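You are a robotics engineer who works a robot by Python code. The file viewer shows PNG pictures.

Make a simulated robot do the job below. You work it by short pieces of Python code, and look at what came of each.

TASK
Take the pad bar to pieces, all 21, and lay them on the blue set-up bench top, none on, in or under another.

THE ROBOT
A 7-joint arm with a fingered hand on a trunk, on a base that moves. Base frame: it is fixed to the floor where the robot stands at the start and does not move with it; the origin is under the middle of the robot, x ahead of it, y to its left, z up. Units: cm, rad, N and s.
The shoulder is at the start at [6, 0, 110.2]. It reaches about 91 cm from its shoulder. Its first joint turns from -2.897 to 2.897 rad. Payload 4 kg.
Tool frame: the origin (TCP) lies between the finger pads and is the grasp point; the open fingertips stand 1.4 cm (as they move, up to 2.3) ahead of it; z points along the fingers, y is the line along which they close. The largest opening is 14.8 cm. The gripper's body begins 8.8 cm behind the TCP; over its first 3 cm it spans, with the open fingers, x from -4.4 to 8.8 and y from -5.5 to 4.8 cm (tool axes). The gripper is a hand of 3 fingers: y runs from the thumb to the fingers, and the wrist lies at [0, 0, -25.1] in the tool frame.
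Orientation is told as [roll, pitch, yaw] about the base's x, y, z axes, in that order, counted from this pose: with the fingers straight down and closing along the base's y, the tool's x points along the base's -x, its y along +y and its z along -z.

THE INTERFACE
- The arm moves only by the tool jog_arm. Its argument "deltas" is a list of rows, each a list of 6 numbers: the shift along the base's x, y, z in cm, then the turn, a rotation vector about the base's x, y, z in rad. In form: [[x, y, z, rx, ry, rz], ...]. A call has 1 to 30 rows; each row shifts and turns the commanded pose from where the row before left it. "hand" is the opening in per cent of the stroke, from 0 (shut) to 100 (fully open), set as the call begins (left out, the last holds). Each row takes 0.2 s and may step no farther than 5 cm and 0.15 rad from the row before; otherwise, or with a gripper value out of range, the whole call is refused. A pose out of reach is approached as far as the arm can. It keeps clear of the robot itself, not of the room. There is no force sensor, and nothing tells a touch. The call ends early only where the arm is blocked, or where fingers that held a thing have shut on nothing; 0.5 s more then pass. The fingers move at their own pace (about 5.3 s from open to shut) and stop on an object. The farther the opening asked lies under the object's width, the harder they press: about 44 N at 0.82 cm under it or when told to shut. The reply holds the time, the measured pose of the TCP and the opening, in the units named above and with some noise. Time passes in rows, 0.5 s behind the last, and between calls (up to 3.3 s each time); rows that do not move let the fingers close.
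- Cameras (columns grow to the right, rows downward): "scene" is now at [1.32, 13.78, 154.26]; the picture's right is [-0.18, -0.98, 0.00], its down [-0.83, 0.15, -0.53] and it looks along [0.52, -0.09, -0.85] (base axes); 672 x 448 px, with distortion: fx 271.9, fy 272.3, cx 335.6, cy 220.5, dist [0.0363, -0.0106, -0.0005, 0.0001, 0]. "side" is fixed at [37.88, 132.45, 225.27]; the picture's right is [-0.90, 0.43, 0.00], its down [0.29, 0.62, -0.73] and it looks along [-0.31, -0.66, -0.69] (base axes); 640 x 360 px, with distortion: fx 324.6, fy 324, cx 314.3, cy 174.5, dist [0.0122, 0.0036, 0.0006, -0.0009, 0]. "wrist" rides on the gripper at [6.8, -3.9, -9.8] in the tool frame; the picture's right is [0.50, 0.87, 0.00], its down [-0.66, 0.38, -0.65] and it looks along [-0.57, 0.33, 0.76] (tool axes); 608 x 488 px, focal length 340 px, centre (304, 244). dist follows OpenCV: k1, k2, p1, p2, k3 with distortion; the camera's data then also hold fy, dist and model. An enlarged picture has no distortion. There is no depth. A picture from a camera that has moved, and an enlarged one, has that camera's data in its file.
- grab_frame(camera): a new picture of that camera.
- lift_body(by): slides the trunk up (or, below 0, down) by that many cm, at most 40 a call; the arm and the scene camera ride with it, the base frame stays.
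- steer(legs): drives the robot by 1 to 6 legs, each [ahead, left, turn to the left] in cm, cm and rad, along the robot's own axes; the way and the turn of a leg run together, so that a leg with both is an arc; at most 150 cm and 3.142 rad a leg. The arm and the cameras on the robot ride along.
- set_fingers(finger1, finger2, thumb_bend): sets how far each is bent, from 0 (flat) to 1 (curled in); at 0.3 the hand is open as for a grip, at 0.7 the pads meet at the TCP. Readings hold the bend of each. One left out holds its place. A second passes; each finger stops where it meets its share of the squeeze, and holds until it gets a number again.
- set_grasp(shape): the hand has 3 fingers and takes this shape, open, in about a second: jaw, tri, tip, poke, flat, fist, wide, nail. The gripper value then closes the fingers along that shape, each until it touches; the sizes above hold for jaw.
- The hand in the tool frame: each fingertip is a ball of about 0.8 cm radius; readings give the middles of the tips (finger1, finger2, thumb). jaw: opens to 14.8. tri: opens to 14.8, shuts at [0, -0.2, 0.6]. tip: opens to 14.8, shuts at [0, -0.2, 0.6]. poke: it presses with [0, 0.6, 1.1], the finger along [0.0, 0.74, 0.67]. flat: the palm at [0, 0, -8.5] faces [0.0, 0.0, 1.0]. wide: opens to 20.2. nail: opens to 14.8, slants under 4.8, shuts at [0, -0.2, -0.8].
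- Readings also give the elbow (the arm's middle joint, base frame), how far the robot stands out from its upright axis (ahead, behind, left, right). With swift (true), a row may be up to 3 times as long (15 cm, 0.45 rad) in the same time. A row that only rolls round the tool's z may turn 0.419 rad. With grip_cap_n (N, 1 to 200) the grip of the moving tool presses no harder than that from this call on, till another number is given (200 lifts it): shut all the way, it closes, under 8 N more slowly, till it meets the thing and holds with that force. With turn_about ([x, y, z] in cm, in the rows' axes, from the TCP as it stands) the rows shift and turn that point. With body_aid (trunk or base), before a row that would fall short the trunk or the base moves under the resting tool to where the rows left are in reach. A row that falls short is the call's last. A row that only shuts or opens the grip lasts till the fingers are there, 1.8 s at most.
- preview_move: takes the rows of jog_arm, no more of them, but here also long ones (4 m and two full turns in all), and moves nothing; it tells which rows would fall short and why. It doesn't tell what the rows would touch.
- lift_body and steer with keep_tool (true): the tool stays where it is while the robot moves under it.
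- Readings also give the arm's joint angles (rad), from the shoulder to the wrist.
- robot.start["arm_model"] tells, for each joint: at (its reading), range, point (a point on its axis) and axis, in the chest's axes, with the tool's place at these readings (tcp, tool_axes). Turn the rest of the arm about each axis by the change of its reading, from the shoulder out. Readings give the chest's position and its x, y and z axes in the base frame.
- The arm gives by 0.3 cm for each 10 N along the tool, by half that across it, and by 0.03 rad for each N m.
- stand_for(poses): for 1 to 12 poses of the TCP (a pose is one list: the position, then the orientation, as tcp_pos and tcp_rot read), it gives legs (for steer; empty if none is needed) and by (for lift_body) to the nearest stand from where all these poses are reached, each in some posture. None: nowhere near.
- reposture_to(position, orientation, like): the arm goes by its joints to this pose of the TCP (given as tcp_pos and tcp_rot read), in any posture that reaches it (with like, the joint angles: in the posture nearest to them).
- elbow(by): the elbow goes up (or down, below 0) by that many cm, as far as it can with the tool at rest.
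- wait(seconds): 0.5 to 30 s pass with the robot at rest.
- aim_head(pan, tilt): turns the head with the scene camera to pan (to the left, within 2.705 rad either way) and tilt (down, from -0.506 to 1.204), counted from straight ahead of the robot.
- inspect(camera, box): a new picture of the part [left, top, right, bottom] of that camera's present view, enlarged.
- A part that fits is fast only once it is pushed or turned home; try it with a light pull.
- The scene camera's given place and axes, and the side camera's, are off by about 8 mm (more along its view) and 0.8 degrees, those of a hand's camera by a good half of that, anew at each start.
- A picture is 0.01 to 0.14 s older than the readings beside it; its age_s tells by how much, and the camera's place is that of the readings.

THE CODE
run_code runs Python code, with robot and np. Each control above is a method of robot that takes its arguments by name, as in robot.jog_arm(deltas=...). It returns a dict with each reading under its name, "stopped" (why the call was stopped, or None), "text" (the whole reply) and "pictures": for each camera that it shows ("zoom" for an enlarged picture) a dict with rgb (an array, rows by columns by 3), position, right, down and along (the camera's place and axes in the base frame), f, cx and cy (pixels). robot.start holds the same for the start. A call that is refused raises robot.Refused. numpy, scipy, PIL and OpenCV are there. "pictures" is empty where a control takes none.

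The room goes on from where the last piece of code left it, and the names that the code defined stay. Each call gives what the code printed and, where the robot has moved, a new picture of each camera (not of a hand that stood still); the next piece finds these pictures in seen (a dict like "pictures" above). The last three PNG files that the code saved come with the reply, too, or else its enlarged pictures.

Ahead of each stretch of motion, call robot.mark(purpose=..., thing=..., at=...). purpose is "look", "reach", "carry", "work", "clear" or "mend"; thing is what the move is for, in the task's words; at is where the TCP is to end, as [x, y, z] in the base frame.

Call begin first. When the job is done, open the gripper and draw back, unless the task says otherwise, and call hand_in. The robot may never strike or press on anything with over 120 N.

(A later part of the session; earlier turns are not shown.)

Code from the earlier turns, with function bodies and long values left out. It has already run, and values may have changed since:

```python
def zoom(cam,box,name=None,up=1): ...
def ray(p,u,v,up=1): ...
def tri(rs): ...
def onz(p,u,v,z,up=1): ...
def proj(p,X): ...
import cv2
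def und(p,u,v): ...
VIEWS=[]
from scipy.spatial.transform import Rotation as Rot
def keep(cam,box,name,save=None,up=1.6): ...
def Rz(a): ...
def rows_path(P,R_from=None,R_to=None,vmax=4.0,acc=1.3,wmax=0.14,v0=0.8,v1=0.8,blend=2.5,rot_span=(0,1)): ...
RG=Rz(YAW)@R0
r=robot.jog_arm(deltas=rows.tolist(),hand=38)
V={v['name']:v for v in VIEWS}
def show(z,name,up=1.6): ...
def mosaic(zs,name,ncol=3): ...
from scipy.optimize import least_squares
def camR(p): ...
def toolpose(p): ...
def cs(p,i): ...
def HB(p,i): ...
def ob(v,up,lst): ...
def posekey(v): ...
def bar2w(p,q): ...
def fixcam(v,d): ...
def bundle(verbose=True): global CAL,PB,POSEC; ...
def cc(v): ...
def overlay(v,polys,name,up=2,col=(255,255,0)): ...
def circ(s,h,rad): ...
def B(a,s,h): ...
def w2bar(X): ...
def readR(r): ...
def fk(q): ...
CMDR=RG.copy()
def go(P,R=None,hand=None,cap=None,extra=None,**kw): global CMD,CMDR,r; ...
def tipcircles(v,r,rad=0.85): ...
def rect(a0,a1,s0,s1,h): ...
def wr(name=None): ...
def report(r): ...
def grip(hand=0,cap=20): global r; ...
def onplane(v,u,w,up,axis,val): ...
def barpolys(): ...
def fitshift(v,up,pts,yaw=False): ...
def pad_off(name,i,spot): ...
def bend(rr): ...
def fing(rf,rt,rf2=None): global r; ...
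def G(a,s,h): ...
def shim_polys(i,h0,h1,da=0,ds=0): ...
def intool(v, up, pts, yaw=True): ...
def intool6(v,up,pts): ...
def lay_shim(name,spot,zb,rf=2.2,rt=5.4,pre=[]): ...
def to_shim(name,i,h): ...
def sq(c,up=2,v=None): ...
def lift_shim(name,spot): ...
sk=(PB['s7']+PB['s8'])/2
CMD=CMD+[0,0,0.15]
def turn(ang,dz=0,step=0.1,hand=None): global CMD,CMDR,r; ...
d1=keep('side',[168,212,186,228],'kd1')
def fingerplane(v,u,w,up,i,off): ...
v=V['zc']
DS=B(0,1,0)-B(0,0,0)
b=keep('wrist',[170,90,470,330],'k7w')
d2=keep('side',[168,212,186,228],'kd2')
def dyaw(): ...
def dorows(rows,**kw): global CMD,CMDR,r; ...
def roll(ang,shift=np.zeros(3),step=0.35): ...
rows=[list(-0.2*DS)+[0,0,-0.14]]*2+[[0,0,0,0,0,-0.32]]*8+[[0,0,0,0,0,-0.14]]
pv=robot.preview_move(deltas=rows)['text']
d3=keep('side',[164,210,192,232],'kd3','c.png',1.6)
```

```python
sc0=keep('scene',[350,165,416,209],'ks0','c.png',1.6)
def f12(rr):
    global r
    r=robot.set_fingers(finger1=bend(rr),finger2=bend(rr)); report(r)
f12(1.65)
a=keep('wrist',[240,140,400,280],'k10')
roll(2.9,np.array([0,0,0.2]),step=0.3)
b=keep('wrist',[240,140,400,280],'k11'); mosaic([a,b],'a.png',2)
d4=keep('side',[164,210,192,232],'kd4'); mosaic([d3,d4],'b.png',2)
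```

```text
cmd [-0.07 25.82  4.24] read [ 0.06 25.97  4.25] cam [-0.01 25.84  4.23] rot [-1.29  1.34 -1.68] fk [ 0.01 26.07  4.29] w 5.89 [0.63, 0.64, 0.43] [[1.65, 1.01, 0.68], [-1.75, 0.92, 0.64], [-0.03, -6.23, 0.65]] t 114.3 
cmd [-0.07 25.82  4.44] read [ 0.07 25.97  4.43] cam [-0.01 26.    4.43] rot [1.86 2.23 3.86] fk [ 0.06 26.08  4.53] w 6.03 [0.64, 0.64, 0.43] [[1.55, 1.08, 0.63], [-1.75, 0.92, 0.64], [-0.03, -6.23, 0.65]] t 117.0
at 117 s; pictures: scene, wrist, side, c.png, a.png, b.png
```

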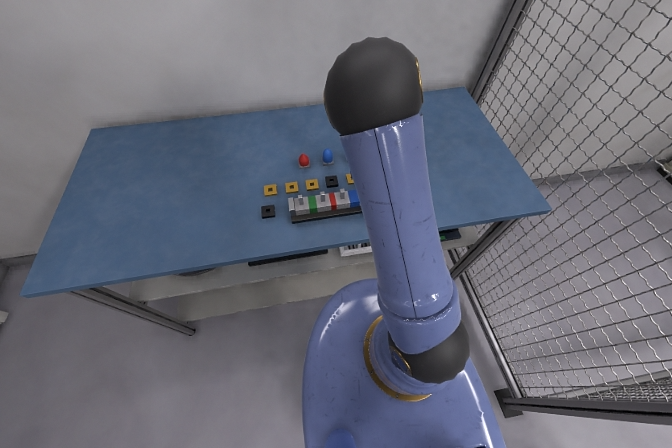

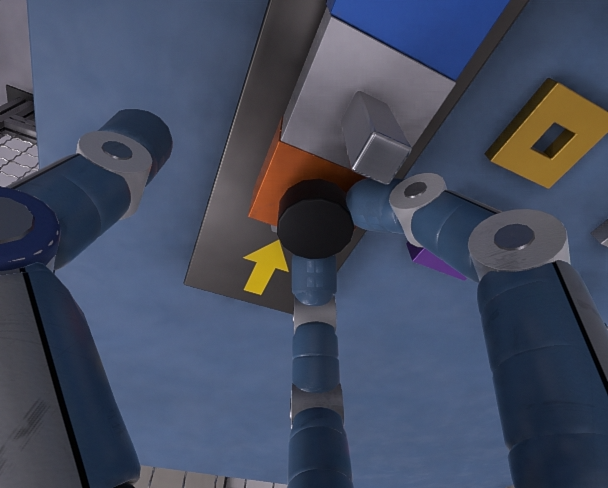

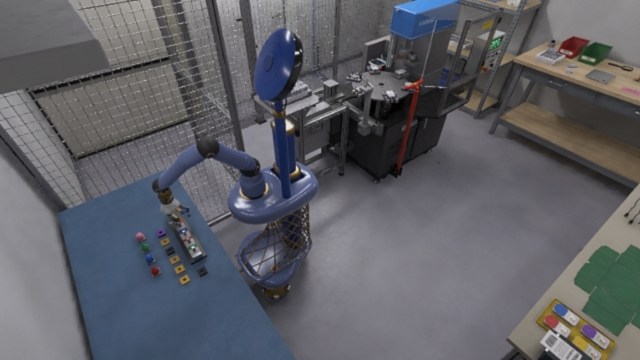

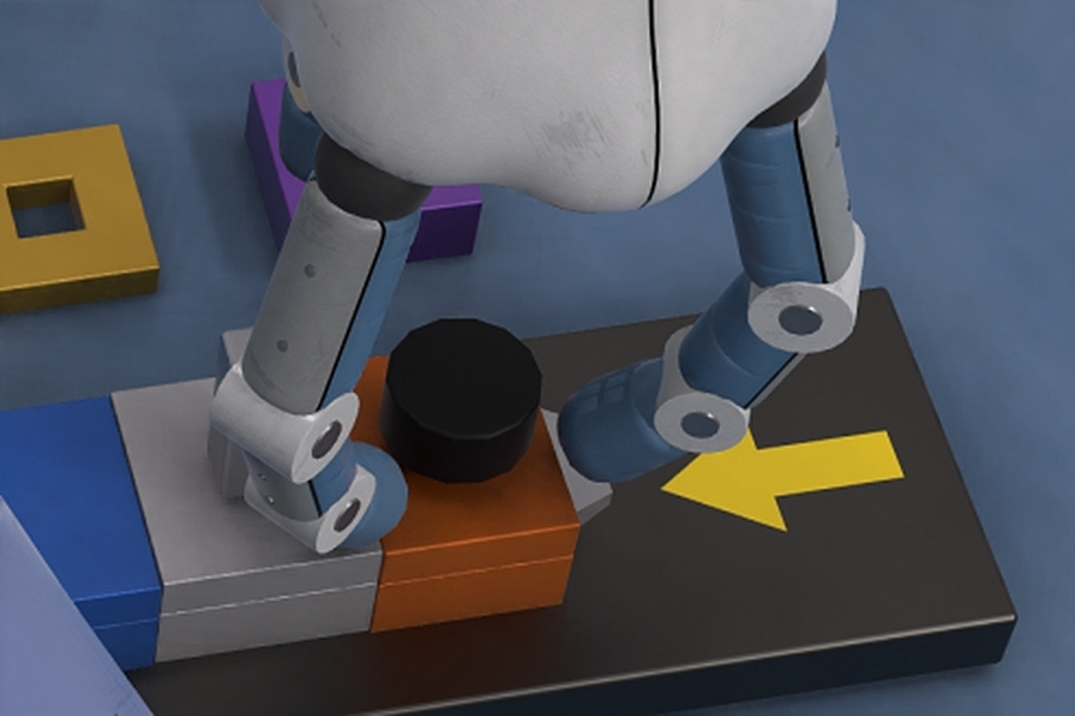

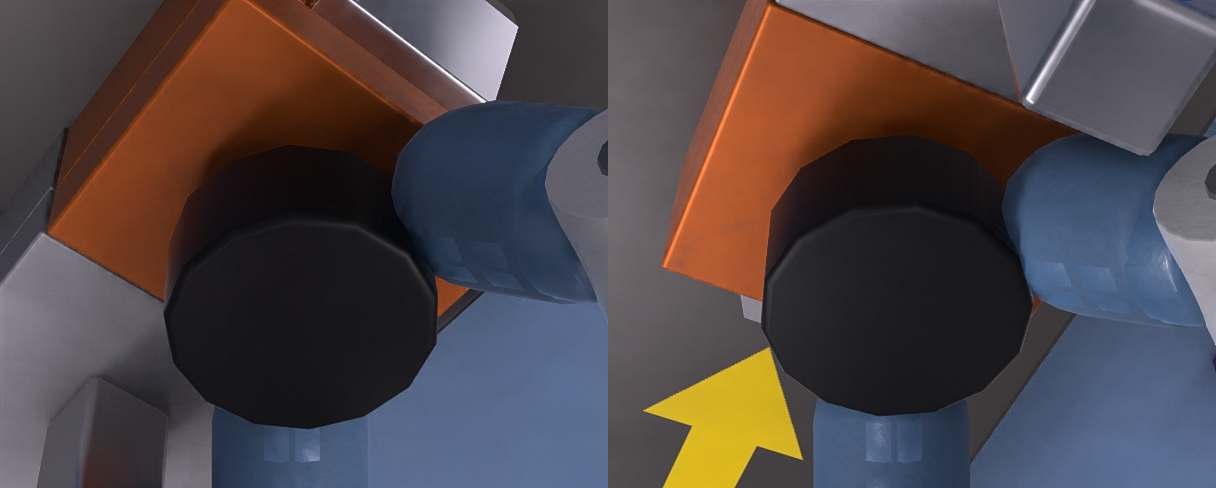

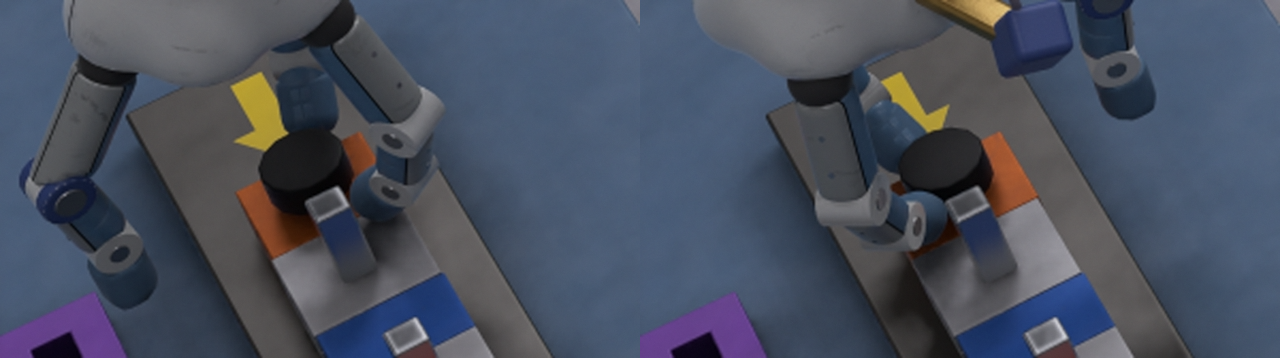

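```python
VV={v['name']:v for v in VIEWS}
from scipy.ndimage import map_coordinates, gaussian_filter
def knobfit(v,h0=4.27,s0=None,half='far'):
    c=cc(v); s0=s0 or sk
    img=gaussian_filter(v['rgb'].astype(float).max(2),0.7)
    cb=w2bar(c['position']); az=np.arctan2(s0-cb[1],0-cb[0])
    th=az+np.radians(np.linspace(-85,85,171)); rr=np.linspace(0.9,1.8,181); out=[]
    for t in th:
        q=proj(c,bar2w(PB,np.c_[rr*np.cos(t),s0+rr*np.sin(t),h0+0*rr])); I=map_coordinates(img,[q[:,1],q[:,0]],order=1)
        g=np.gradient(I); k=np.argmax(g>0.5*g.max()); k=k+np.argmax(g[k:k+6]); out.append(rr[k])
    out=np.array(out); X=np.c_[out*np.cos(th),out*np.sin(th)]; best=None
    for N in (14,):
      for ph in np.linspace(0,2*np.pi/N,8,endpoint=False):
        def f(x):
            Y=X-x[:2]; a=(np.arctan2(Y[:,1],Y[:,0])-x[3])%(2*np.pi/N)-np.pi/N
            return np.hypot(*Y.T)*np.cos(a)-x[2]*np.cos(np.pi/N)
        s=least_squares(f,[0,0,1.35,ph],loss='cauchy',f_scale=0.01)
        if best is None or s.cost<best[0]: best=(s.cost,N,s.x)
    x=best[2]; return 'N %d c (%.2f %.2f) R %.3f ccw phase %.1f cost %.4f'%(best[1],x[0],x[1],x[2],(-np.degrees(x[3]))%(360/best[1]),best[0])
for n in ['zc','s1R','s20','w15z','k1','k4','k5','k6','k8','k9','ks0','k10','k11']: print(n,knobfit(VV[n]))
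V['k11w']=keep('wrist',[170,90,470,330],'k11w','a.png',2); show(V['k8'],'b.png',2)
```

```text
zc N 14 c (0.00 0.01) R 1.372 ccw phase 25.6 cost 0.0027
s1R N 14 c (-0.01 -0.02) R 1.368 ccw phase 25.3 cost 0.0036
s20 N 14 c (0.03 -0.02) R 1.371 ccw phase 25.5 cost 0.0040
w15z N 14 c (0.03 0.08) R 1.352 ccw phase 25.4 cost 0.0020
k1 N 14 c (-0.15 0.00) R 1.365 ccw phase 25.7 cost 0.0021
k4 N 14 c (-0.15 -0.06) R 1.366 ccw phase 25.5 cost 0.0010
k5 N 14 c (-0.15 0.14) R 1.365 ccw phase 13.9 cost 0.0009
k6 N 14 c (-0.08 0.01) R 1.353 ccw phase 2.2 cost 0.0096
k8 N 14 c (-0.19 0.09) R 1.354 ccw phase 3.7 cost 0.0037
k9 N 14 c (-0.02 0.03) R 1.348 ccw phase 3.9 cost 0.0011
ks0 N 14 c (0.03 -0.01) R 1.369 ccw phase 3.8 cost 0.0024
k10 N 14 c (-0.01 -0.08) R 1.365 ccw phase 4.0 cost 0.0013
k11 N 14 c (-0.14 0.13) R 1.368 ccw phase 3.9 cost 0.0065
at 117 s; pictures: a.png, b.png
```

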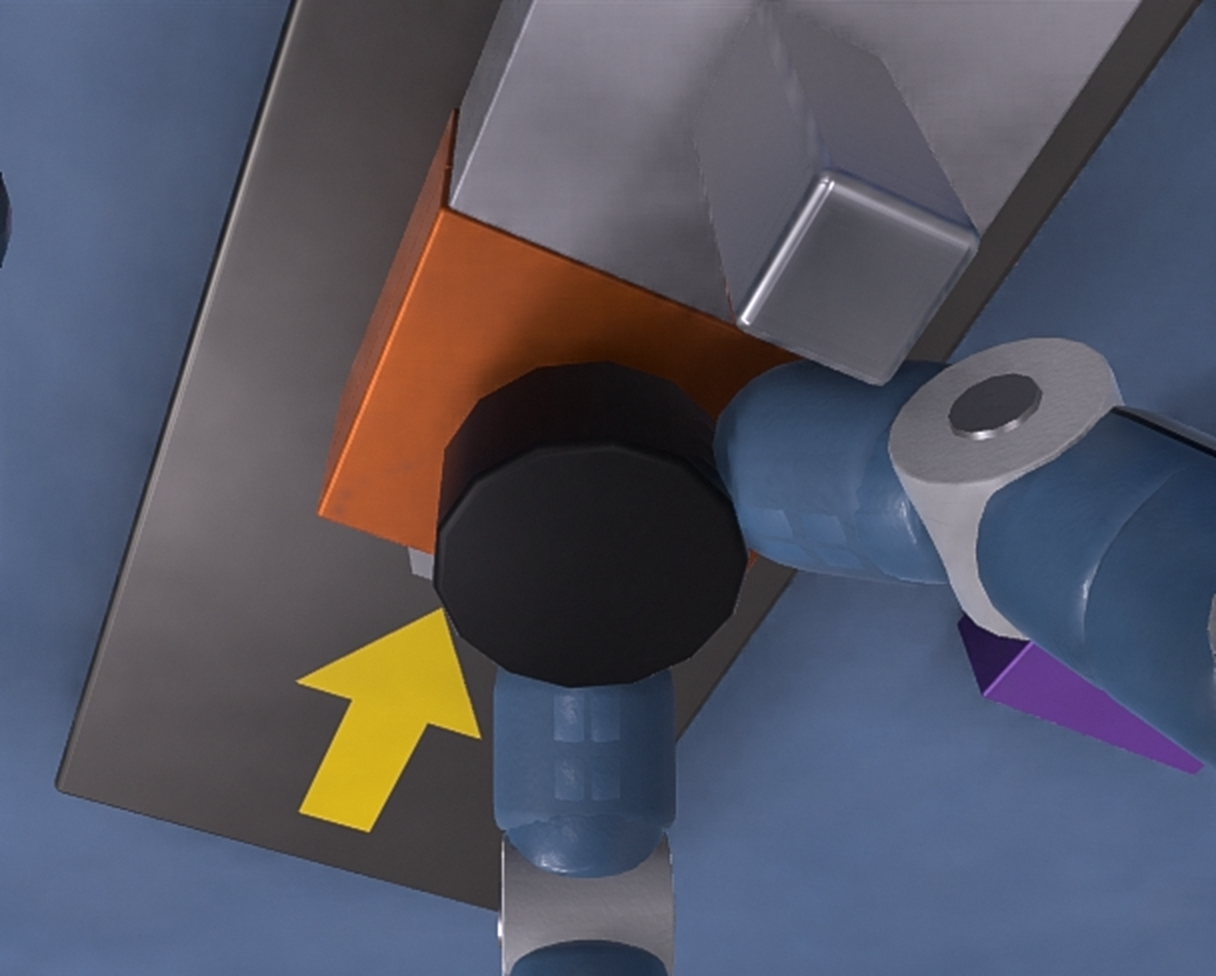

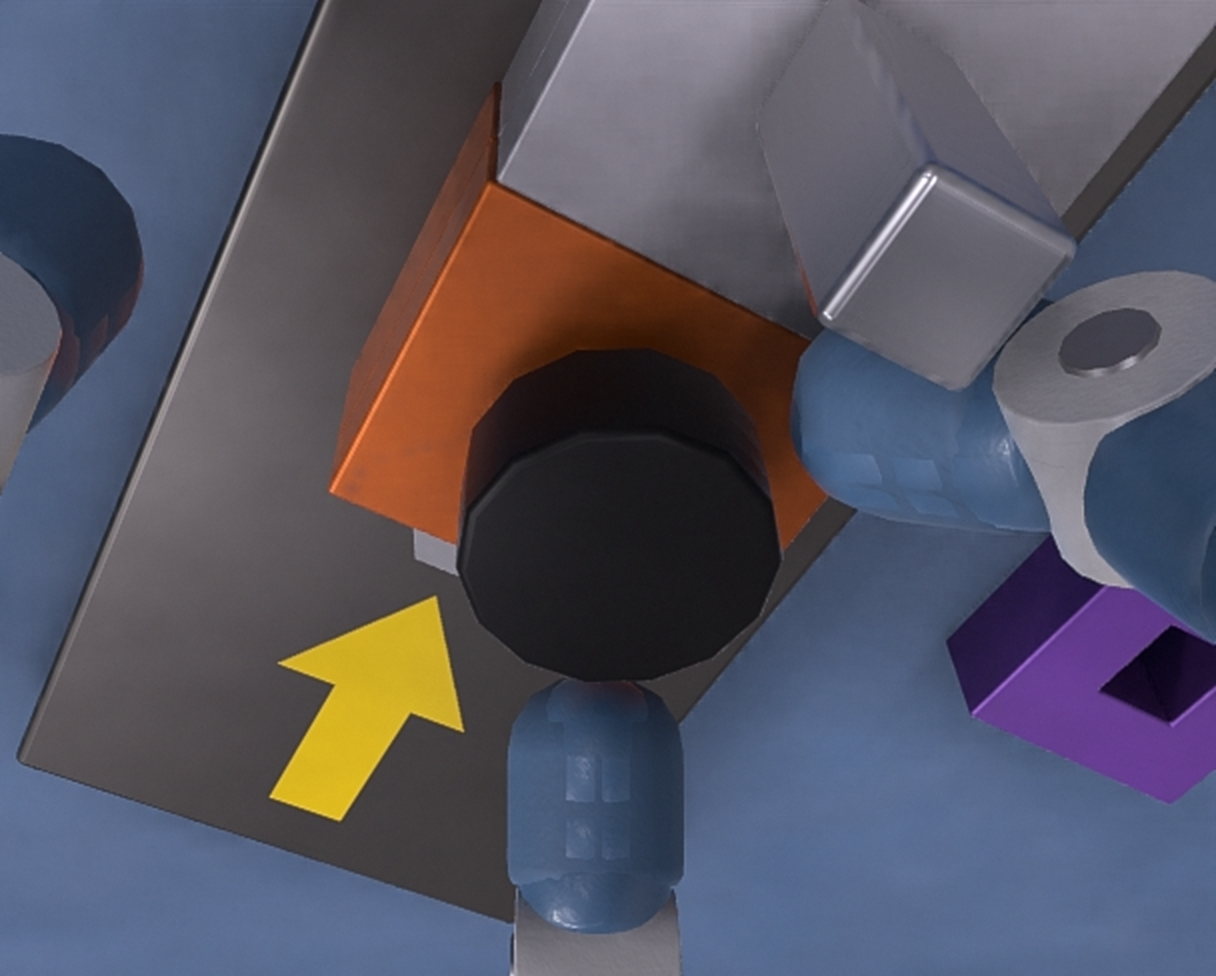

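```python
robot.mark(purpose='mend',thing='black knob screw',at=G(-0.07,sk,4.2).tolist())
n=7; ang=-0.97-dyaw()
dorows([[0,0,0,0,0,0]]*2+[[0,0,-0.26/n,0,0,ang/n]]*n,hand=26)
grip(0,12)
if r['gripper_width']>2.6: grip(0,12)
a=keep('wrist',[240,140,400,280],'k12'); print(knobfit(a))
d5=keep('side',[164,210,192,232],'kd5')
robot.mark(purpose='work',thing='black knob screw',at=(CMD+[0,0,0.3]).tolist())
turn(0.3,dz=0.3,step=0.1)
b=keep('wrist',[240,140,400,280],'k13'); mosaic([a,b],'a.png',2); print(knobfit(b))
d6=keep('side',[164,210,192,232],'kd6'); mosaic([d5,d6],'b.png',2)
```

```text
cmd [-0.07 25.82  4.18] read [-0.04 25.92  4.17] cam [-0.04 25.78  4.19] rot [ 1.27 -1.34  0.03] fk [-0.01 25.99  4.22] w 3.92 [0.6, 0.59, 0.6] [[2.33, 1.42, 0.51], [-2.46, 1.27, 0.58], [-0.04, -2.7, 0.64]] t 120.0 
cmd [-0.07 25.82  4.18] read [-0.06 25.91  4.15] cam [-0.06 25.77  4.17] rot [ 1.34 -0.6   2.01] fk [-0.02 26.07  4.22] w 2.32 [0.64, 0.63, 0.64] [[1.64, 0.95, 0.58], [-1.76, 0.95, 0.5], [-0.04, -1.95, 0.69]] t 121.2 
N 14 c (-0.14 0.02) R 1.378 ccw phase 4.1 cost 0.0008
cmd [-0.07 25.82  4.48] read [-0.08 25.88  4.19] cam [-0.13 25.72  4.26] rot [-0.13  4.22 -0.11] fk [-0.07 25.98  4.24] w 2.24 [0.65, 0.63, 0.64] [[1.59, 1.07, 0.49], [-1.76, 0.95, 0.5], [-0.04, -1.79, 0.57]] t 122.3 
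N 14 c (-0.17 0.07) R 1.386 ccw phase 19.5 cost 0.0012
at 122 s; pictures: scene, wrist, side, a.png, b.png
```

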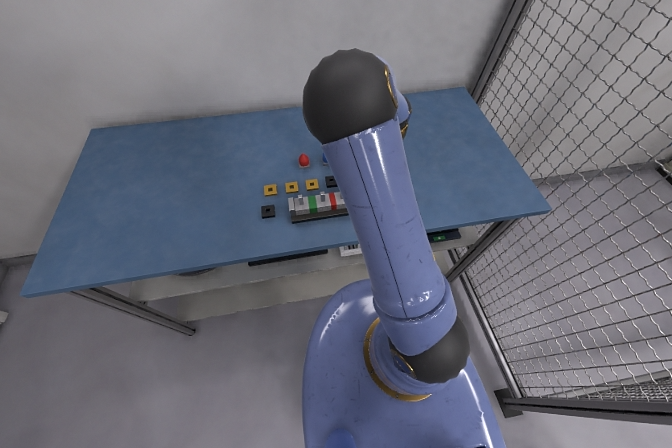

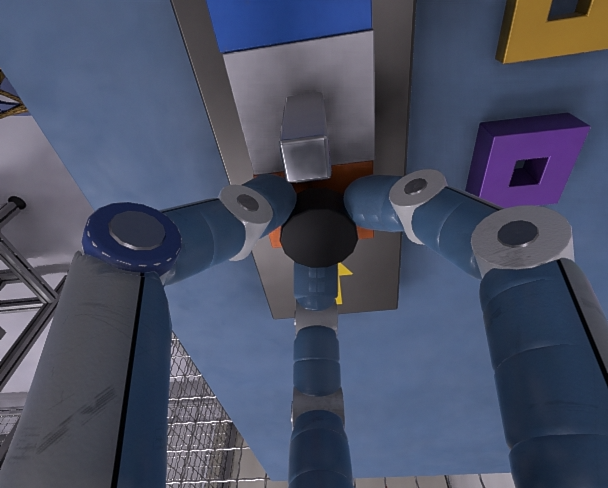

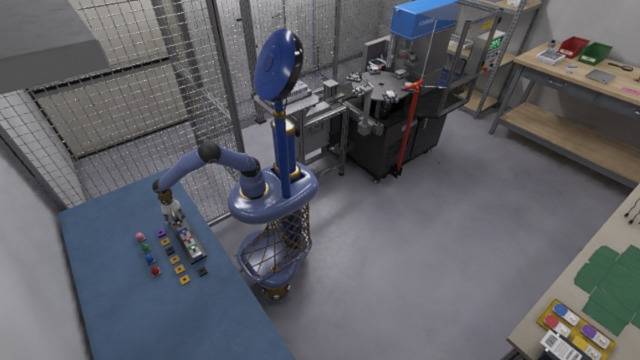

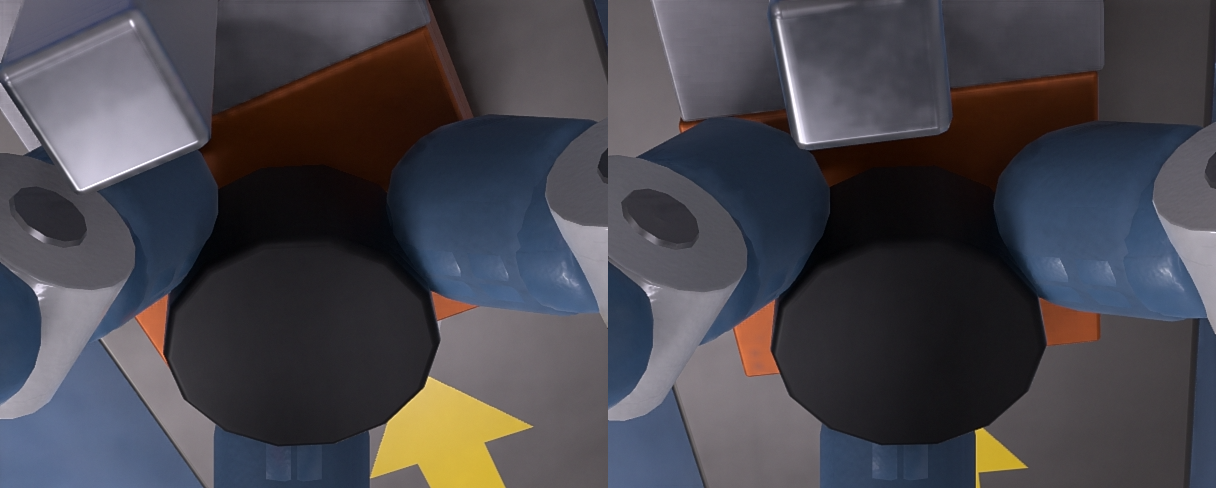

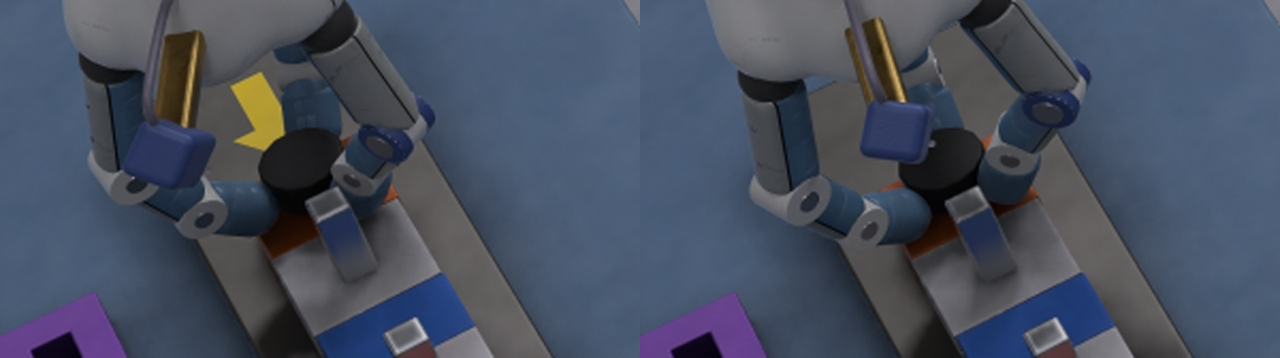

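```python
turn(0.6,dz=0.0,step=0.15)
c=keep('wrist',[240,140,400,280],'k14'); mosaic([b,c],'a.png',2); print(knobfit(c))
d7=keep('side',[164,210,192,232],'kd7'); mosaic([d4,d7],'b.png',2)
V['k14w']=keep('wrist',[170,90,470,330],'k14w','c.png',2)
```

```text
cmd [-0.07 25.82  4.48] read [-0.1  25.93  4.21] cam [-0.11 25.82  4.17] rot [-1.57  2.95 -1.03] fk [-0.01 25.99  4.24] w 2.26 [0.65, 0.64, 0.64] [[1.64, 0.89, 0.5], [-1.85, 0.91, 0.61], [0.0, -1.89, 0.58]] t 123.5 
N 14 c (-0.11 0.05) R 1.366 ccw phase 3.1 cost 0.0097
at 123 s; pictures: scene, wrist, side, a.png, b.png, c.png
```

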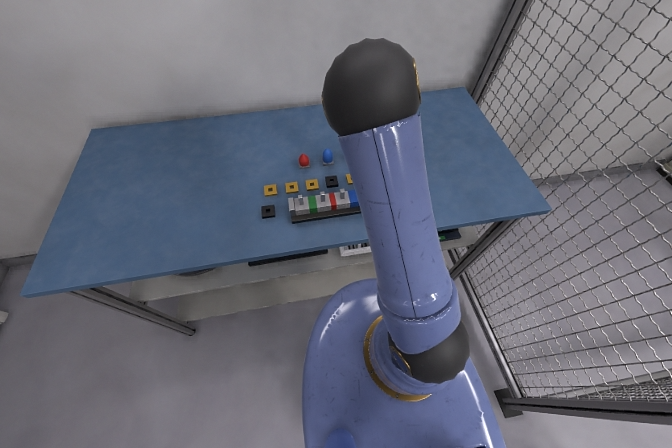

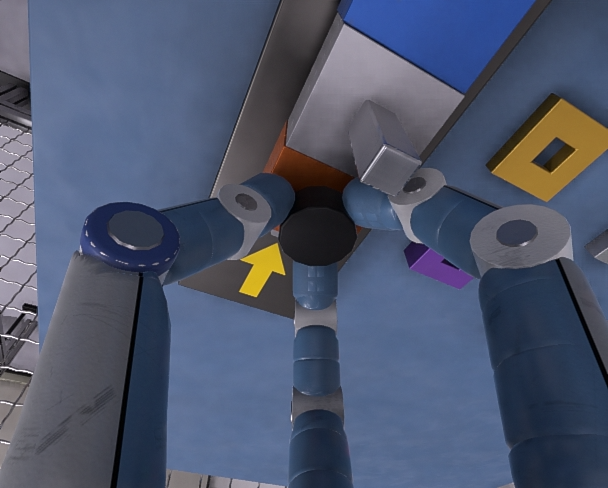

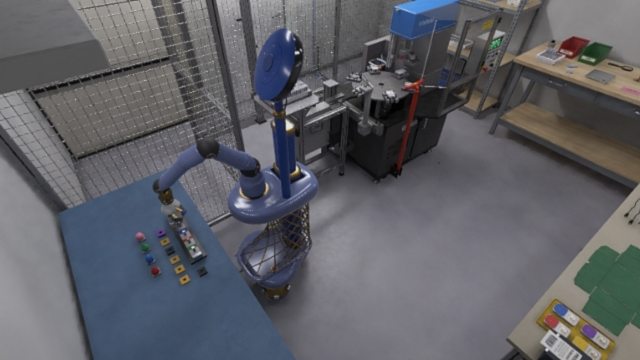

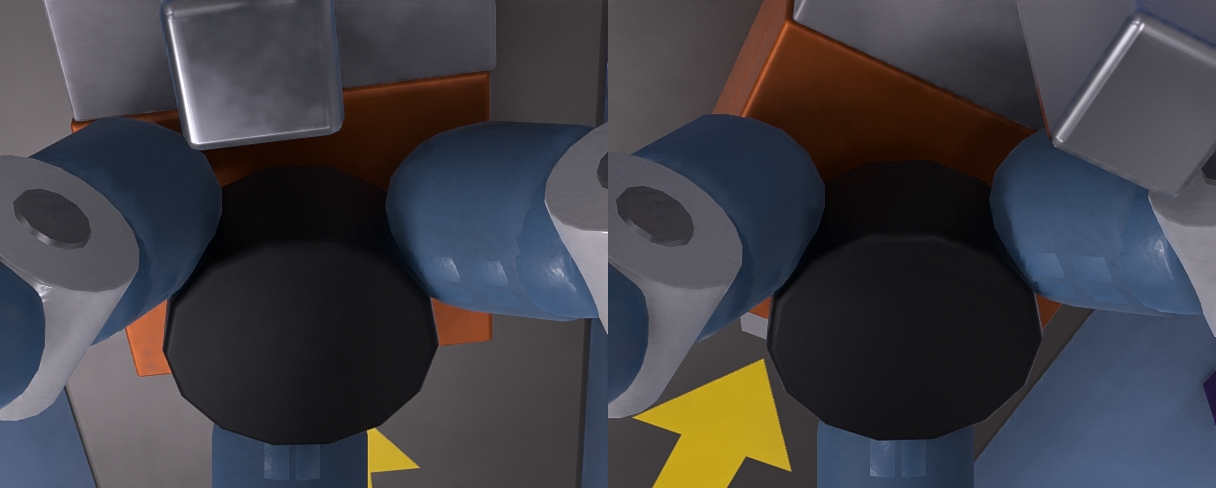

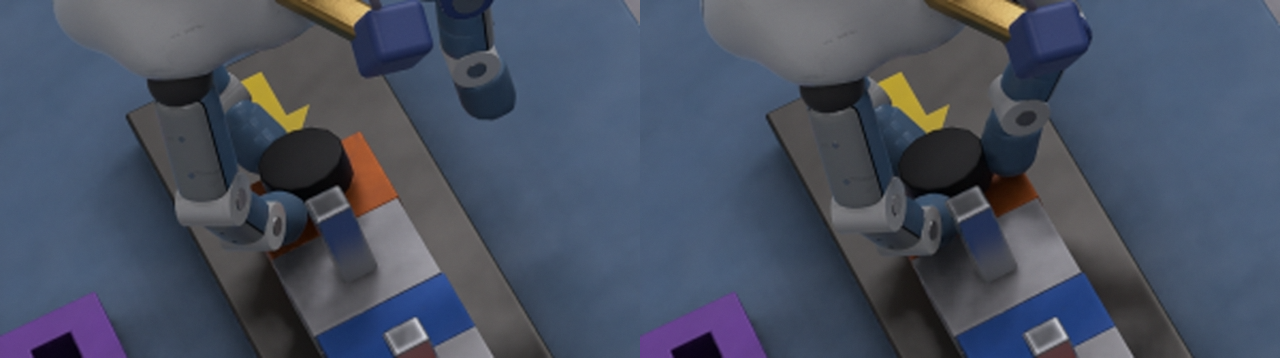

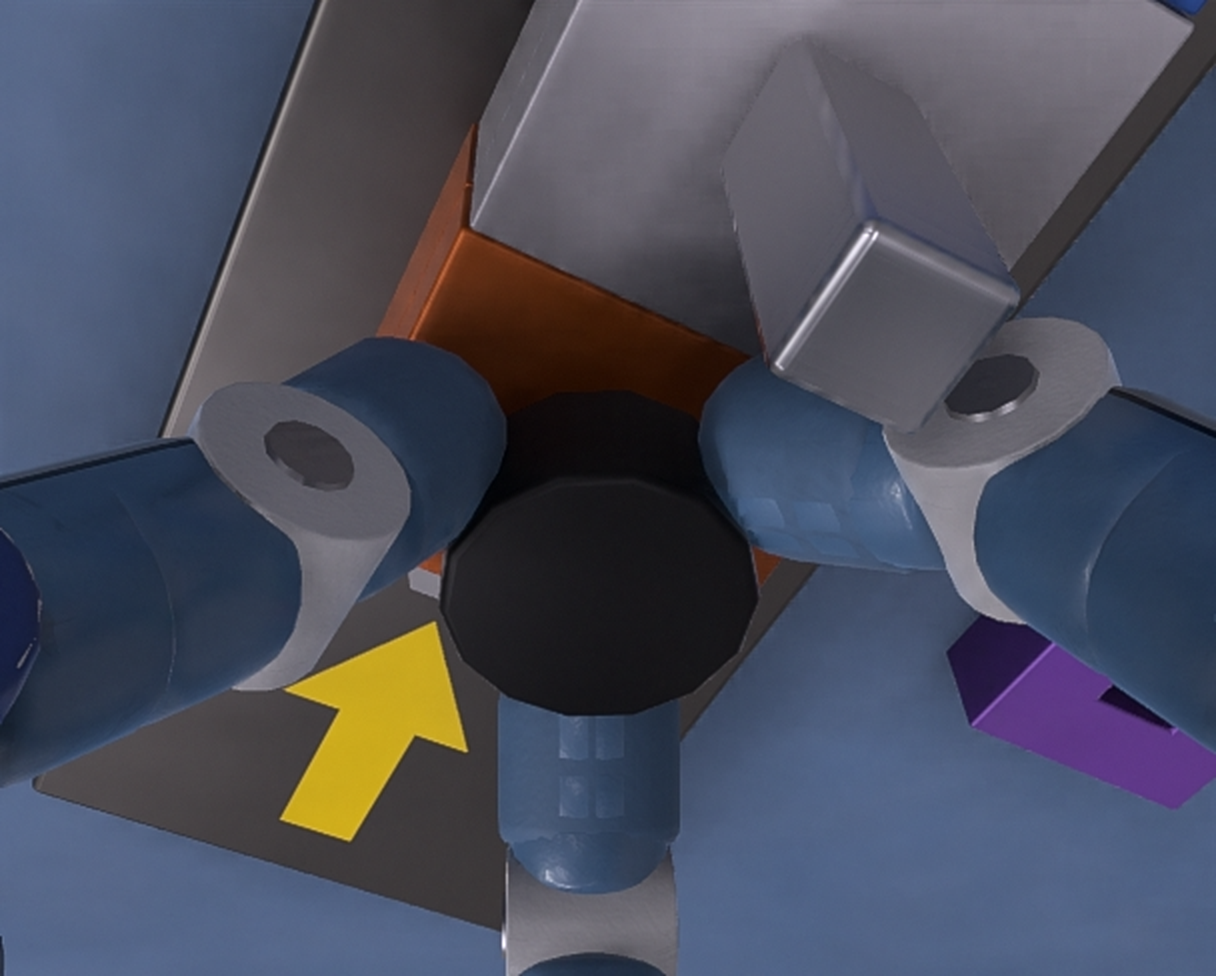

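```python
sides=[v for v in VIEWS if v['name'] in ('k1d','kd0','kd1','kd2','kd3','kd4','kd5','kd6','kd7')]
def rectify(v,h=4.27,ext=2.6,n=260,s0=None):
    c=cc(v); g=np.linspace(-ext,ext,n); A,S=np.meshgrid(-g,-g)
    q=proj(c,bar2w(PB,np.stack([A,(s0 or sk)+S,h+0*A],-1)))
    return np.stack([map_coordinates(v['rgb'][...,k].astype(float),[q[...,1],q[...,0]],order=3) for k in range(3)],-1)
ims=[]
for v in sides:
    I=rectify(v); J=np.clip((np.clip(I,0,255)/120)**0.7*255,0,255).astype(np.uint8); J=np.ascontiguousarray(J)
    for t in np.linspace(0,2*np.pi,24,endpoint=False): cv2.circle(J,(int(round(129.5+68.5*np.cos(t))),int(round(129.5+68.5*np.sin(t)))),0,(255,255,0))
    ims.append({'rgb':J}); print(v['name'],knobfit(v))
mosaic(ims,'a.png',4)
```

```text
k1d N 14 c (0.02 0.05) R 1.369 ccw phase 1.1 cost 0.0128
k1d N 14 c (0.02 0.03) R 1.372 ccw phase 25.1 cost 0.0137
k1d N 14 c (0.03 0.04) R 1.368 ccw phase 0.6 cost 0.0075
k1d N 14 c (0.03 0.03) R 1.380 ccw phase 10.8 cost 0.0236
kd0 N 14 c (0.02 0.01) R 1.377 ccw phase 13.8 cost 0.0237
kd1 N 14 c (0.03 0.01) R 1.390 ccw phase 2.7 cost 0.0083
kd2 N 14 c (0.03 0.02) R 1.385 ccw phase 2.4 cost 0.0079
kd3 N 14 c (0.02 0.03) R 1.374 ccw phase 3.5 cost 0.0092
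kd4 N 14 c (0.02 0.07) R 1.383 ccw phase 3.3 cost 0.0058
kd5 N 14 c (0.02 0.06) R 1.375 ccw phase 4.4 cost 0.0065
kd6 N 14 c (0.02 0.05) R 1.382 ccw phase 20.3 cost 0.0251
kd7 N 14 c (0.03 0.05) R 1.404 ccw phase 1.6 cost 0.0090
at 123 s; pictures: a.png
```

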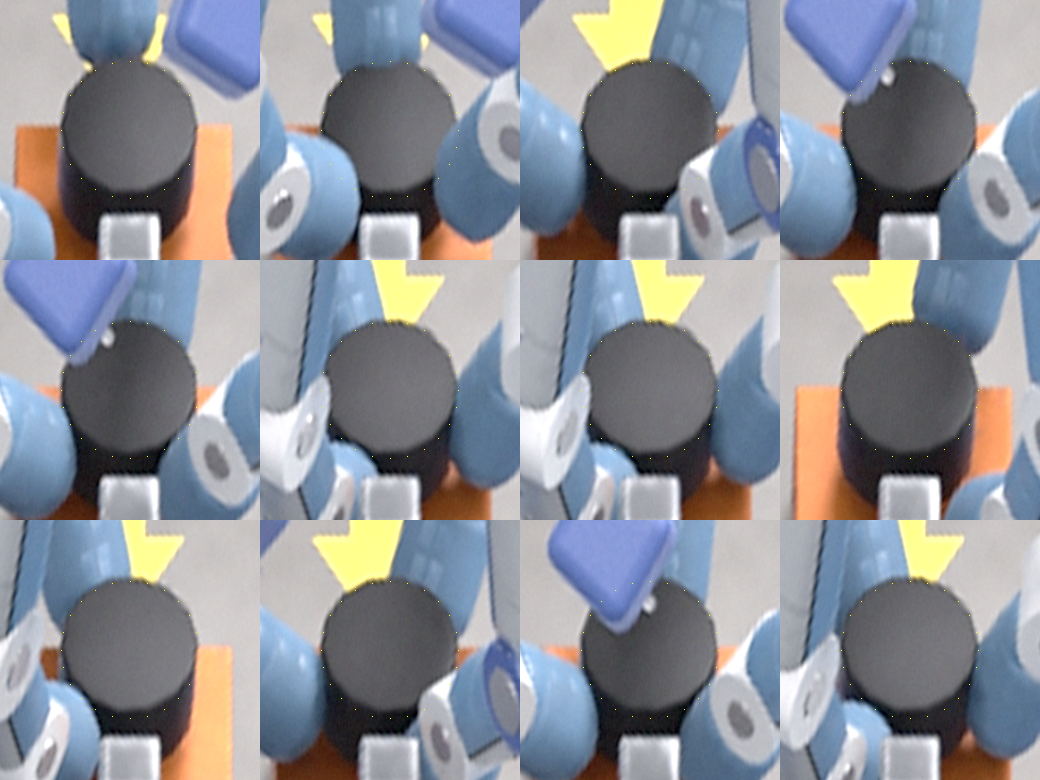

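```python
def edge(I,r0,r1,c0,c1,sign):
    pr=I[:,c0:c1].mean((1,2)); g=sign*np.gradient(pr); k=r0+np.argmax(g[r0:r1]); w=np.clip(g[k-4:k+5]-0.3*g[k],0,None); return (np.arange(k-4,k+5)*w).sum()/w.sum()*0.0201
for v in sides:
    I=rectify(v); print(v['name'],'knob front %.3f back %.3f post %.3f  diff %.3f'%(edge(I,175,202,105,155,-1),edge(I,50,72,110,150,-1),edge(I,207,222,112,148,1),edge(I,207,222,112,148,1)-edge(I,175,202,105,155,-1)))
print('scene')
for n in ['s1R','s20','ks0']:
    I=rectify(VV[n]).transpose(1,0,2); I2=rectify(VV[n],2.41).transpose(1,0,2)
    print(n,'%.3f %.3f %.3f'%(edge(I,50,72,95,165,-1),edge(I,185,205,95,165,-1),edge(I2,228,248,60,110,-1)))
```

```text
k1d knob front 3.800 back 1.217 post 4.313  diff 0.513
k1d knob front 3.801 back 1.272 post 4.321  diff 0.521
k1d knob front 3.794 back 1.175 post 4.312  diff 0.518
k1d knob front 3.767 back 1.175 post 4.320  diff 0.553
kd0 knob front 3.812 back 1.205 post 4.353  diff 0.541
kd1 knob front 3.804 back 1.191 post 4.335  diff 0.531
kd2 knob front 3.813 back 1.191 post 4.335  diff 0.522
kd3 knob front 3.817 back 1.196 post 4.350  diff 0.532
kd4 knob front 3.775 back 1.150 post 4.349  diff 0.574
kd5 knob front 3.785 back 1.156 post 4.346  diff 0.562
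kd6 knob front 3.768 back 1.174 post 4.355  diff 0.587
kd7 knob front 3.762 back 1.136 post 4.346  diff 0.584
scene
s1R 1.292 3.935 4.807
s20 1.259 3.894 4.764
ks0 1.256 3.914 4.783
at 123 s; pictures: none, as the robot has not moved
```

```python
def rise(tag):
    v=keep('side',[164,210,192,232],tag); I=rectify(v)
    d=edge(I,207,222,112,148,1)-edge(I,150,202,105,155,-1)-0.517
    print('   rise %.3f'%d); return d,v
robot.mark(purpose='work',thing='black knob screw',at=G(-0.07,sk,4.4).tolist())
HK=0.07
def stroke(first=False):
    global HK
    if first: fing(2.65,6.0)
    else: f12(2.65)
    h=w2bar(CMD)[2]
    roll(-3.06-dyaw(),np.array([0,0,4.15+HK-h]),step=0.36)
    d0,v0=rise('ksA'); sc=keep('scene',[350,165,416,209],'ksS'); print('   ',knobfit(sc,4.27+d0))
    f12(1.65)
    a=keep('wrist',[240,140,400,280],'kA')
    roll(2.98,np.array([0,0,0.25]),step=0.34)
    b=keep('wrist',[240,140,400,280],'kB'); mosaic([a,b],'a.png',2)
    d1,v1=rise('ksB'); mosaic([v0,v1],'b.png',2); show(sc,'c.png',1.3)
    HK=d1; return d1-d0
print(stroke(True))
```

```text
cmd [-0.07 25.82  4.48] read [ 0.05 25.88  4.39] cam [-0.08 25.81  4.39] rot [-3.39  1.88 -2.96] fk [ 0.   26.06  4.43] w 5.44 [0.6, 0.6, 0.5] [[2.28, 1.26, 0.68], [-2.32, 1.28, 0.62], [0.0, -5.19, 0.77]] t 124.7 
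cmd [-0.07 25.82  4.22] read [-0.02 25.93  4.26] cam [-0.02 25.87  4.23] rot [ 1.96 -3.92 -4.67] fk [ 0.07 26.14  4.45] w 6.34 [0.6, 0.6, 0.43] [[2.28, 1.26, 0.68], [-2.31, 1.35, 0.56], [-0.01, -6.26, 0.58]] t 127.2 
   rise 0.064
    N 14 c (0.02 -0.01) R 1.370 ccw phase 2.6 cost 0.0023
cmd [-0.07 25.82  4.22] read [-0.09 25.94  4.24] cam [-0.21 25.91  4.22] rot [ 1.64 -2.65  1.2 ] fk [-0.06 26.11  4.36] w 5.83 [0.63, 0.64, 0.43] [[1.71, 0.9, 0.68], [-1.68, 0.89, 0.65], [-0.01, -6.26, 0.58]] t 128.4 
cmd [-0.07 25.82  4.47] read [ 0.19 26.09  4.4 ] cam [-0.04 26.01  4.32] rot [-0.26 -2.73  2.5 ] fk [ 0.11 26.07  4.52] w 5.86 [0.64, 0.64, 0.43] [[1.64, 1.0, 0.63], [-1.8, 0.78, 0.74], [-0.01, -6.26, 0.58]] t 130.8 
   rise 0.115
0.05111391560257772
at 131 s; pictures: scene, wrist, side, a.png, b.png, c.png
```

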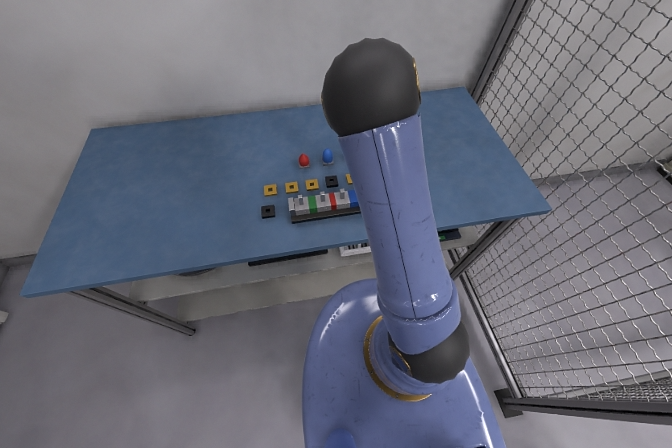

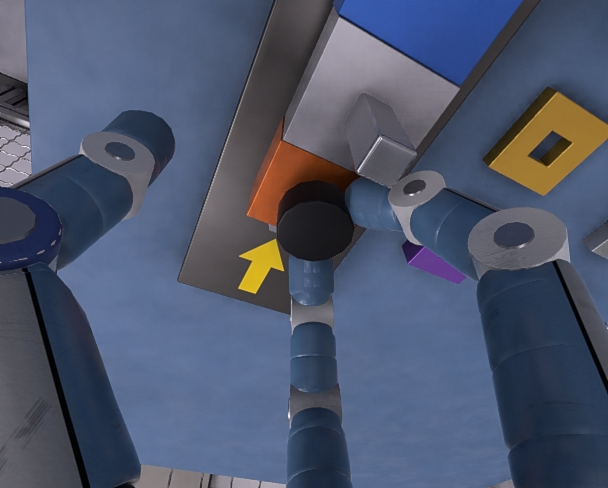

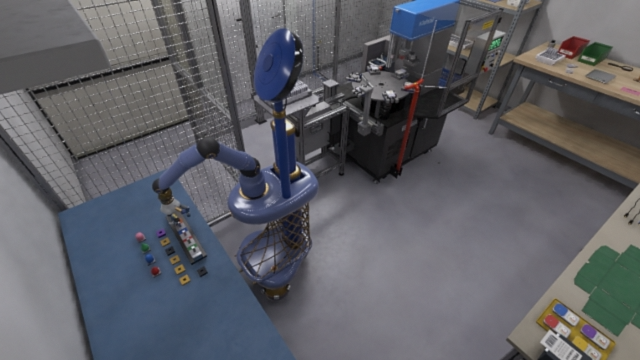

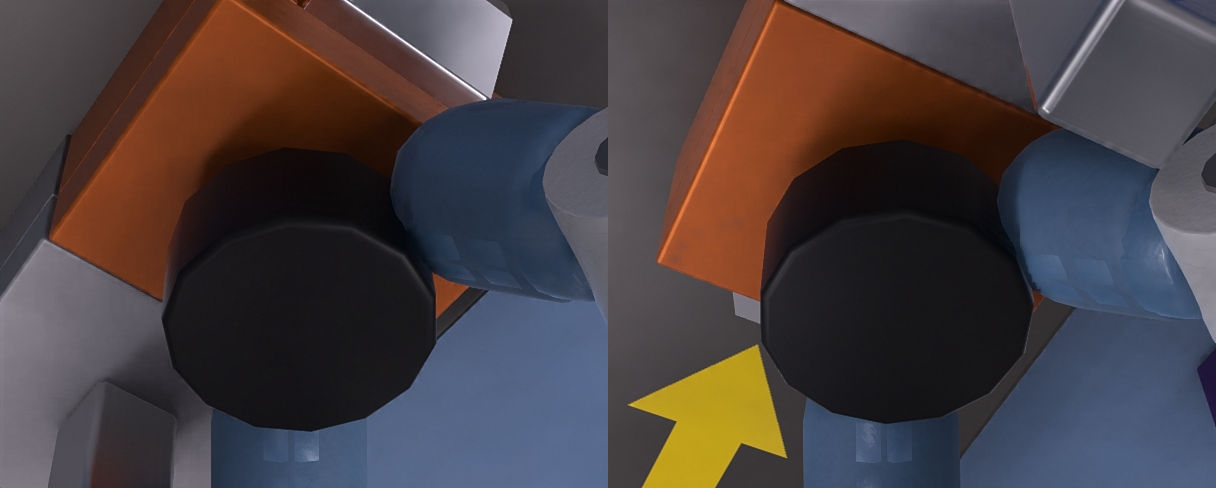

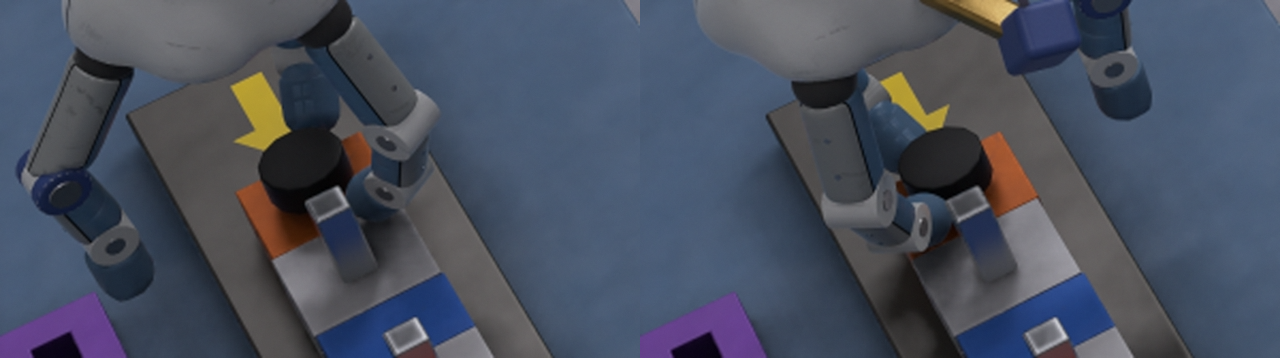

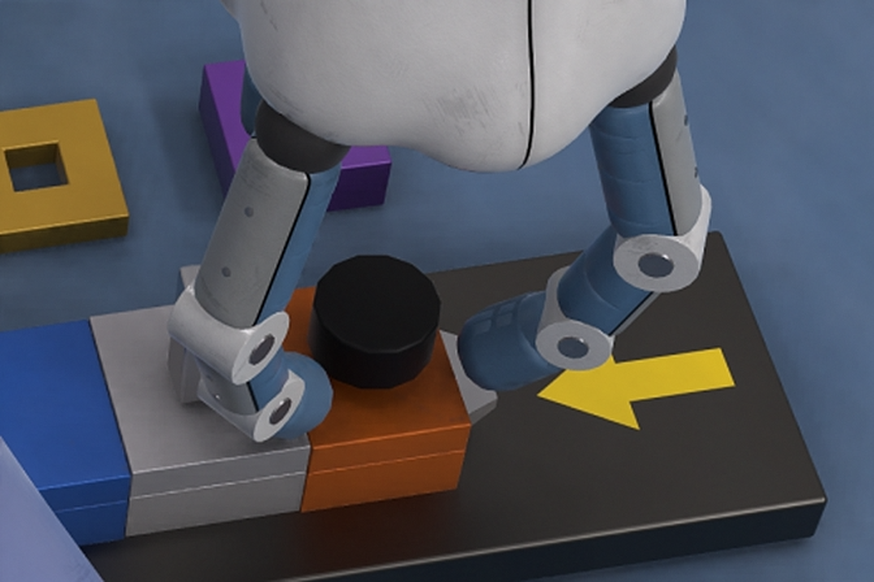

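```python
for i in range(3):
    dd=stroke(); print('stroke',i,dd)
    if not 0.02<dd<0.075: break
```

```text
cmd [-0.07 25.82  4.47] read [ 0.05 25.92  4.44] cam [-0.03 25.82  4.31] rot [ 0.41 -2.   -1.98] fk [ 0.09 26.05  4.53] w 6.36 [0.6, 0.6, 0.43] [[2.31, 1.38, 0.64], [-2.33, 1.29, 0.56], [-0.01, -6.26, 0.58]] t 131.8 
cmd [-0.07 25.82  4.27] read [ 0.19 25.93  4.41] cam [-0.01 25.79  4.32] rot [ 1.03 -1.35  0.94] fk [ 0.08 26.05  4.42] w 6.31 [0.6, 0.6, 0.43] [[2.38, 1.2, 0.57], [-2.33, 1.29, 0.56], [-0.01, -6.26, 0.58]] t 134.3 
   rise 0.112
    N 14 c (0.02 -0.02) R 1.370 ccw phase 10.2 cost 0.0019
cmd [-0.07 25.82  4.27] read [-0.02 25.84  4.31] cam [-0.12 25.78  4.27] rot [ 1.29 -1.45  3.72] fk [ 0.   26.08  4.4 ] w 5.84 [0.63, 0.64, 0.43] [[1.65, 1.11, 0.67], [-1.69, 0.9, 0.79], [-0.01, -6.26, 0.58]] t 135.6 
cmd [-0.07 25.82  4.52] read [ 0.11 25.98  4.49] cam [ 0.08 25.94  4.52] rot [-1.09 -1.18  5.72] fk [ 0.02 26.07  4.55] w 5.59 [0.64, 0.64, 0.43] [[1.75, 0.71, 0.68], [-1.66, 1.14, 0.71], [-0.01, -6.26, 0.58]] t 138.1 
   rise 0.155
stroke 0 0.04304402463577928
cmd [-0.07 25.82  4.52] read [-0.04 25.81  4.59] cam [-0.03 25.85  4.6 ] rot [-2.77  0.78  1.14] fk [-0.07 26.08  4.56] w 6.25 [0.6, 0.6, 0.43] [[2.29, 1.21, 0.62], [-2.29, 1.37, 0.57], [-0.01, -6.26, 0.58]] t 139.1 
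cmd [-0.07 25.82  4.31] read [ 0.01 25.82  4.31] cam [-0.08 25.86  4.25] rot [ 0.05 -5.39 -1.9 ] fk [ 0.02 25.96  4.52] w 6.3 [0.6, 0.6, 0.43] [[2.35, 1.25, 0.65], [-2.29, 1.37, 0.57], [-0.01, -6.26, 0.58]] t 141.7 
   rise 0.166
    N 14 c (0.02 -0.01) R 1.369 ccw phase 13.1 cost 0.0021
cmd [-0.07 25.82  4.31] read [-0.16 25.86  4.32] cam [-0.12 25.8   4.31] rot [-0.71 -4.71 -0.91] fk [-0.06 25.97  4.48] w 5.87 [0.63, 0.64, 0.43] [[1.76, 1.04, 0.81], [-1.52, 0.88, 0.61], [-0.01, -6.26, 0.58]] t 143.0 
cmd [-0.07 25.82  4.56] read [ 0.12 25.97  4.58] cam [ 0.15 25.87  4.63] rot [ 3.58 -1.88  3.97] fk [ 0.12 26.01  4.73] w 5.5 [0.64, 0.64, 0.43] [[1.81, 0.56, 0.69], [-1.37, 1.16, 0.6], [-0.01, -6.26, 0.58]] t 145.5 
   rise 0.215
stroke 1 0.049701528548286245
cmd [-0.07 25.82  4.56] read [ 0.01 25.85  4.63] cam [ 0.02 25.85  4.69] rot [ 1.07 -0.99  0.24] fk [ 0.   26.    4.78] w 6.25 [0.6, 0.6, 0.43] [[2.3, 1.31, 0.69], [-2.36, 1.42, 0.61], [-0.01, -6.26, 0.58]] t 146.6 
cmd [-0.07 25.82  4.37] read [ 0.04 25.87  4.44] cam [-0.08 25.79  4.48] rot [ 0.16 -5.34 -4.04] fk [-0.06 25.97  4.52] w 6.32 [0.6, 0.6, 0.43] [[2.3, 1.31, 0.69], [-2.29, 1.3, 0.64], [-0.01, -6.26, 0.58]] t 149.2 
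   rise 0.216
    N 14 c (0.02 -0.02) R 1.372 ccw phase 11.9 cost 0.0024
cmd [-0.07 25.82  4.37] read [-0.15 25.94  4.55] cam [-0.23 25.93  4.46] rot [ 0.59 -1.45  0.97] fk [-0.03 26.07  4.55] w 5.86 [0.63, 0.64, 0.43] [[1.75, 1.01, 0.7], [-1.73, 0.96, 0.73], [-0.01, -6.26, 0.58]] t 150.4 
cmd [-0.07 25.82  4.62] read [ 0.09 25.87  4.66] cam [-0.02 25.89  4.56] rot [-1.62  1.22  0.22] fk [-0.05 26.07  4.81] w 5.92 [0.64, 0.63, 0.43] [[1.53, 1.1, 0.69], [-1.8, 0.67, 0.74], [-0.01, -6.26, 0.58]] t 152.8 
   rise 0.258
stroke 2 0.04131378319482604
at 153 s; pictures: scene, wrist, side, a.png, b.png, c.png
```

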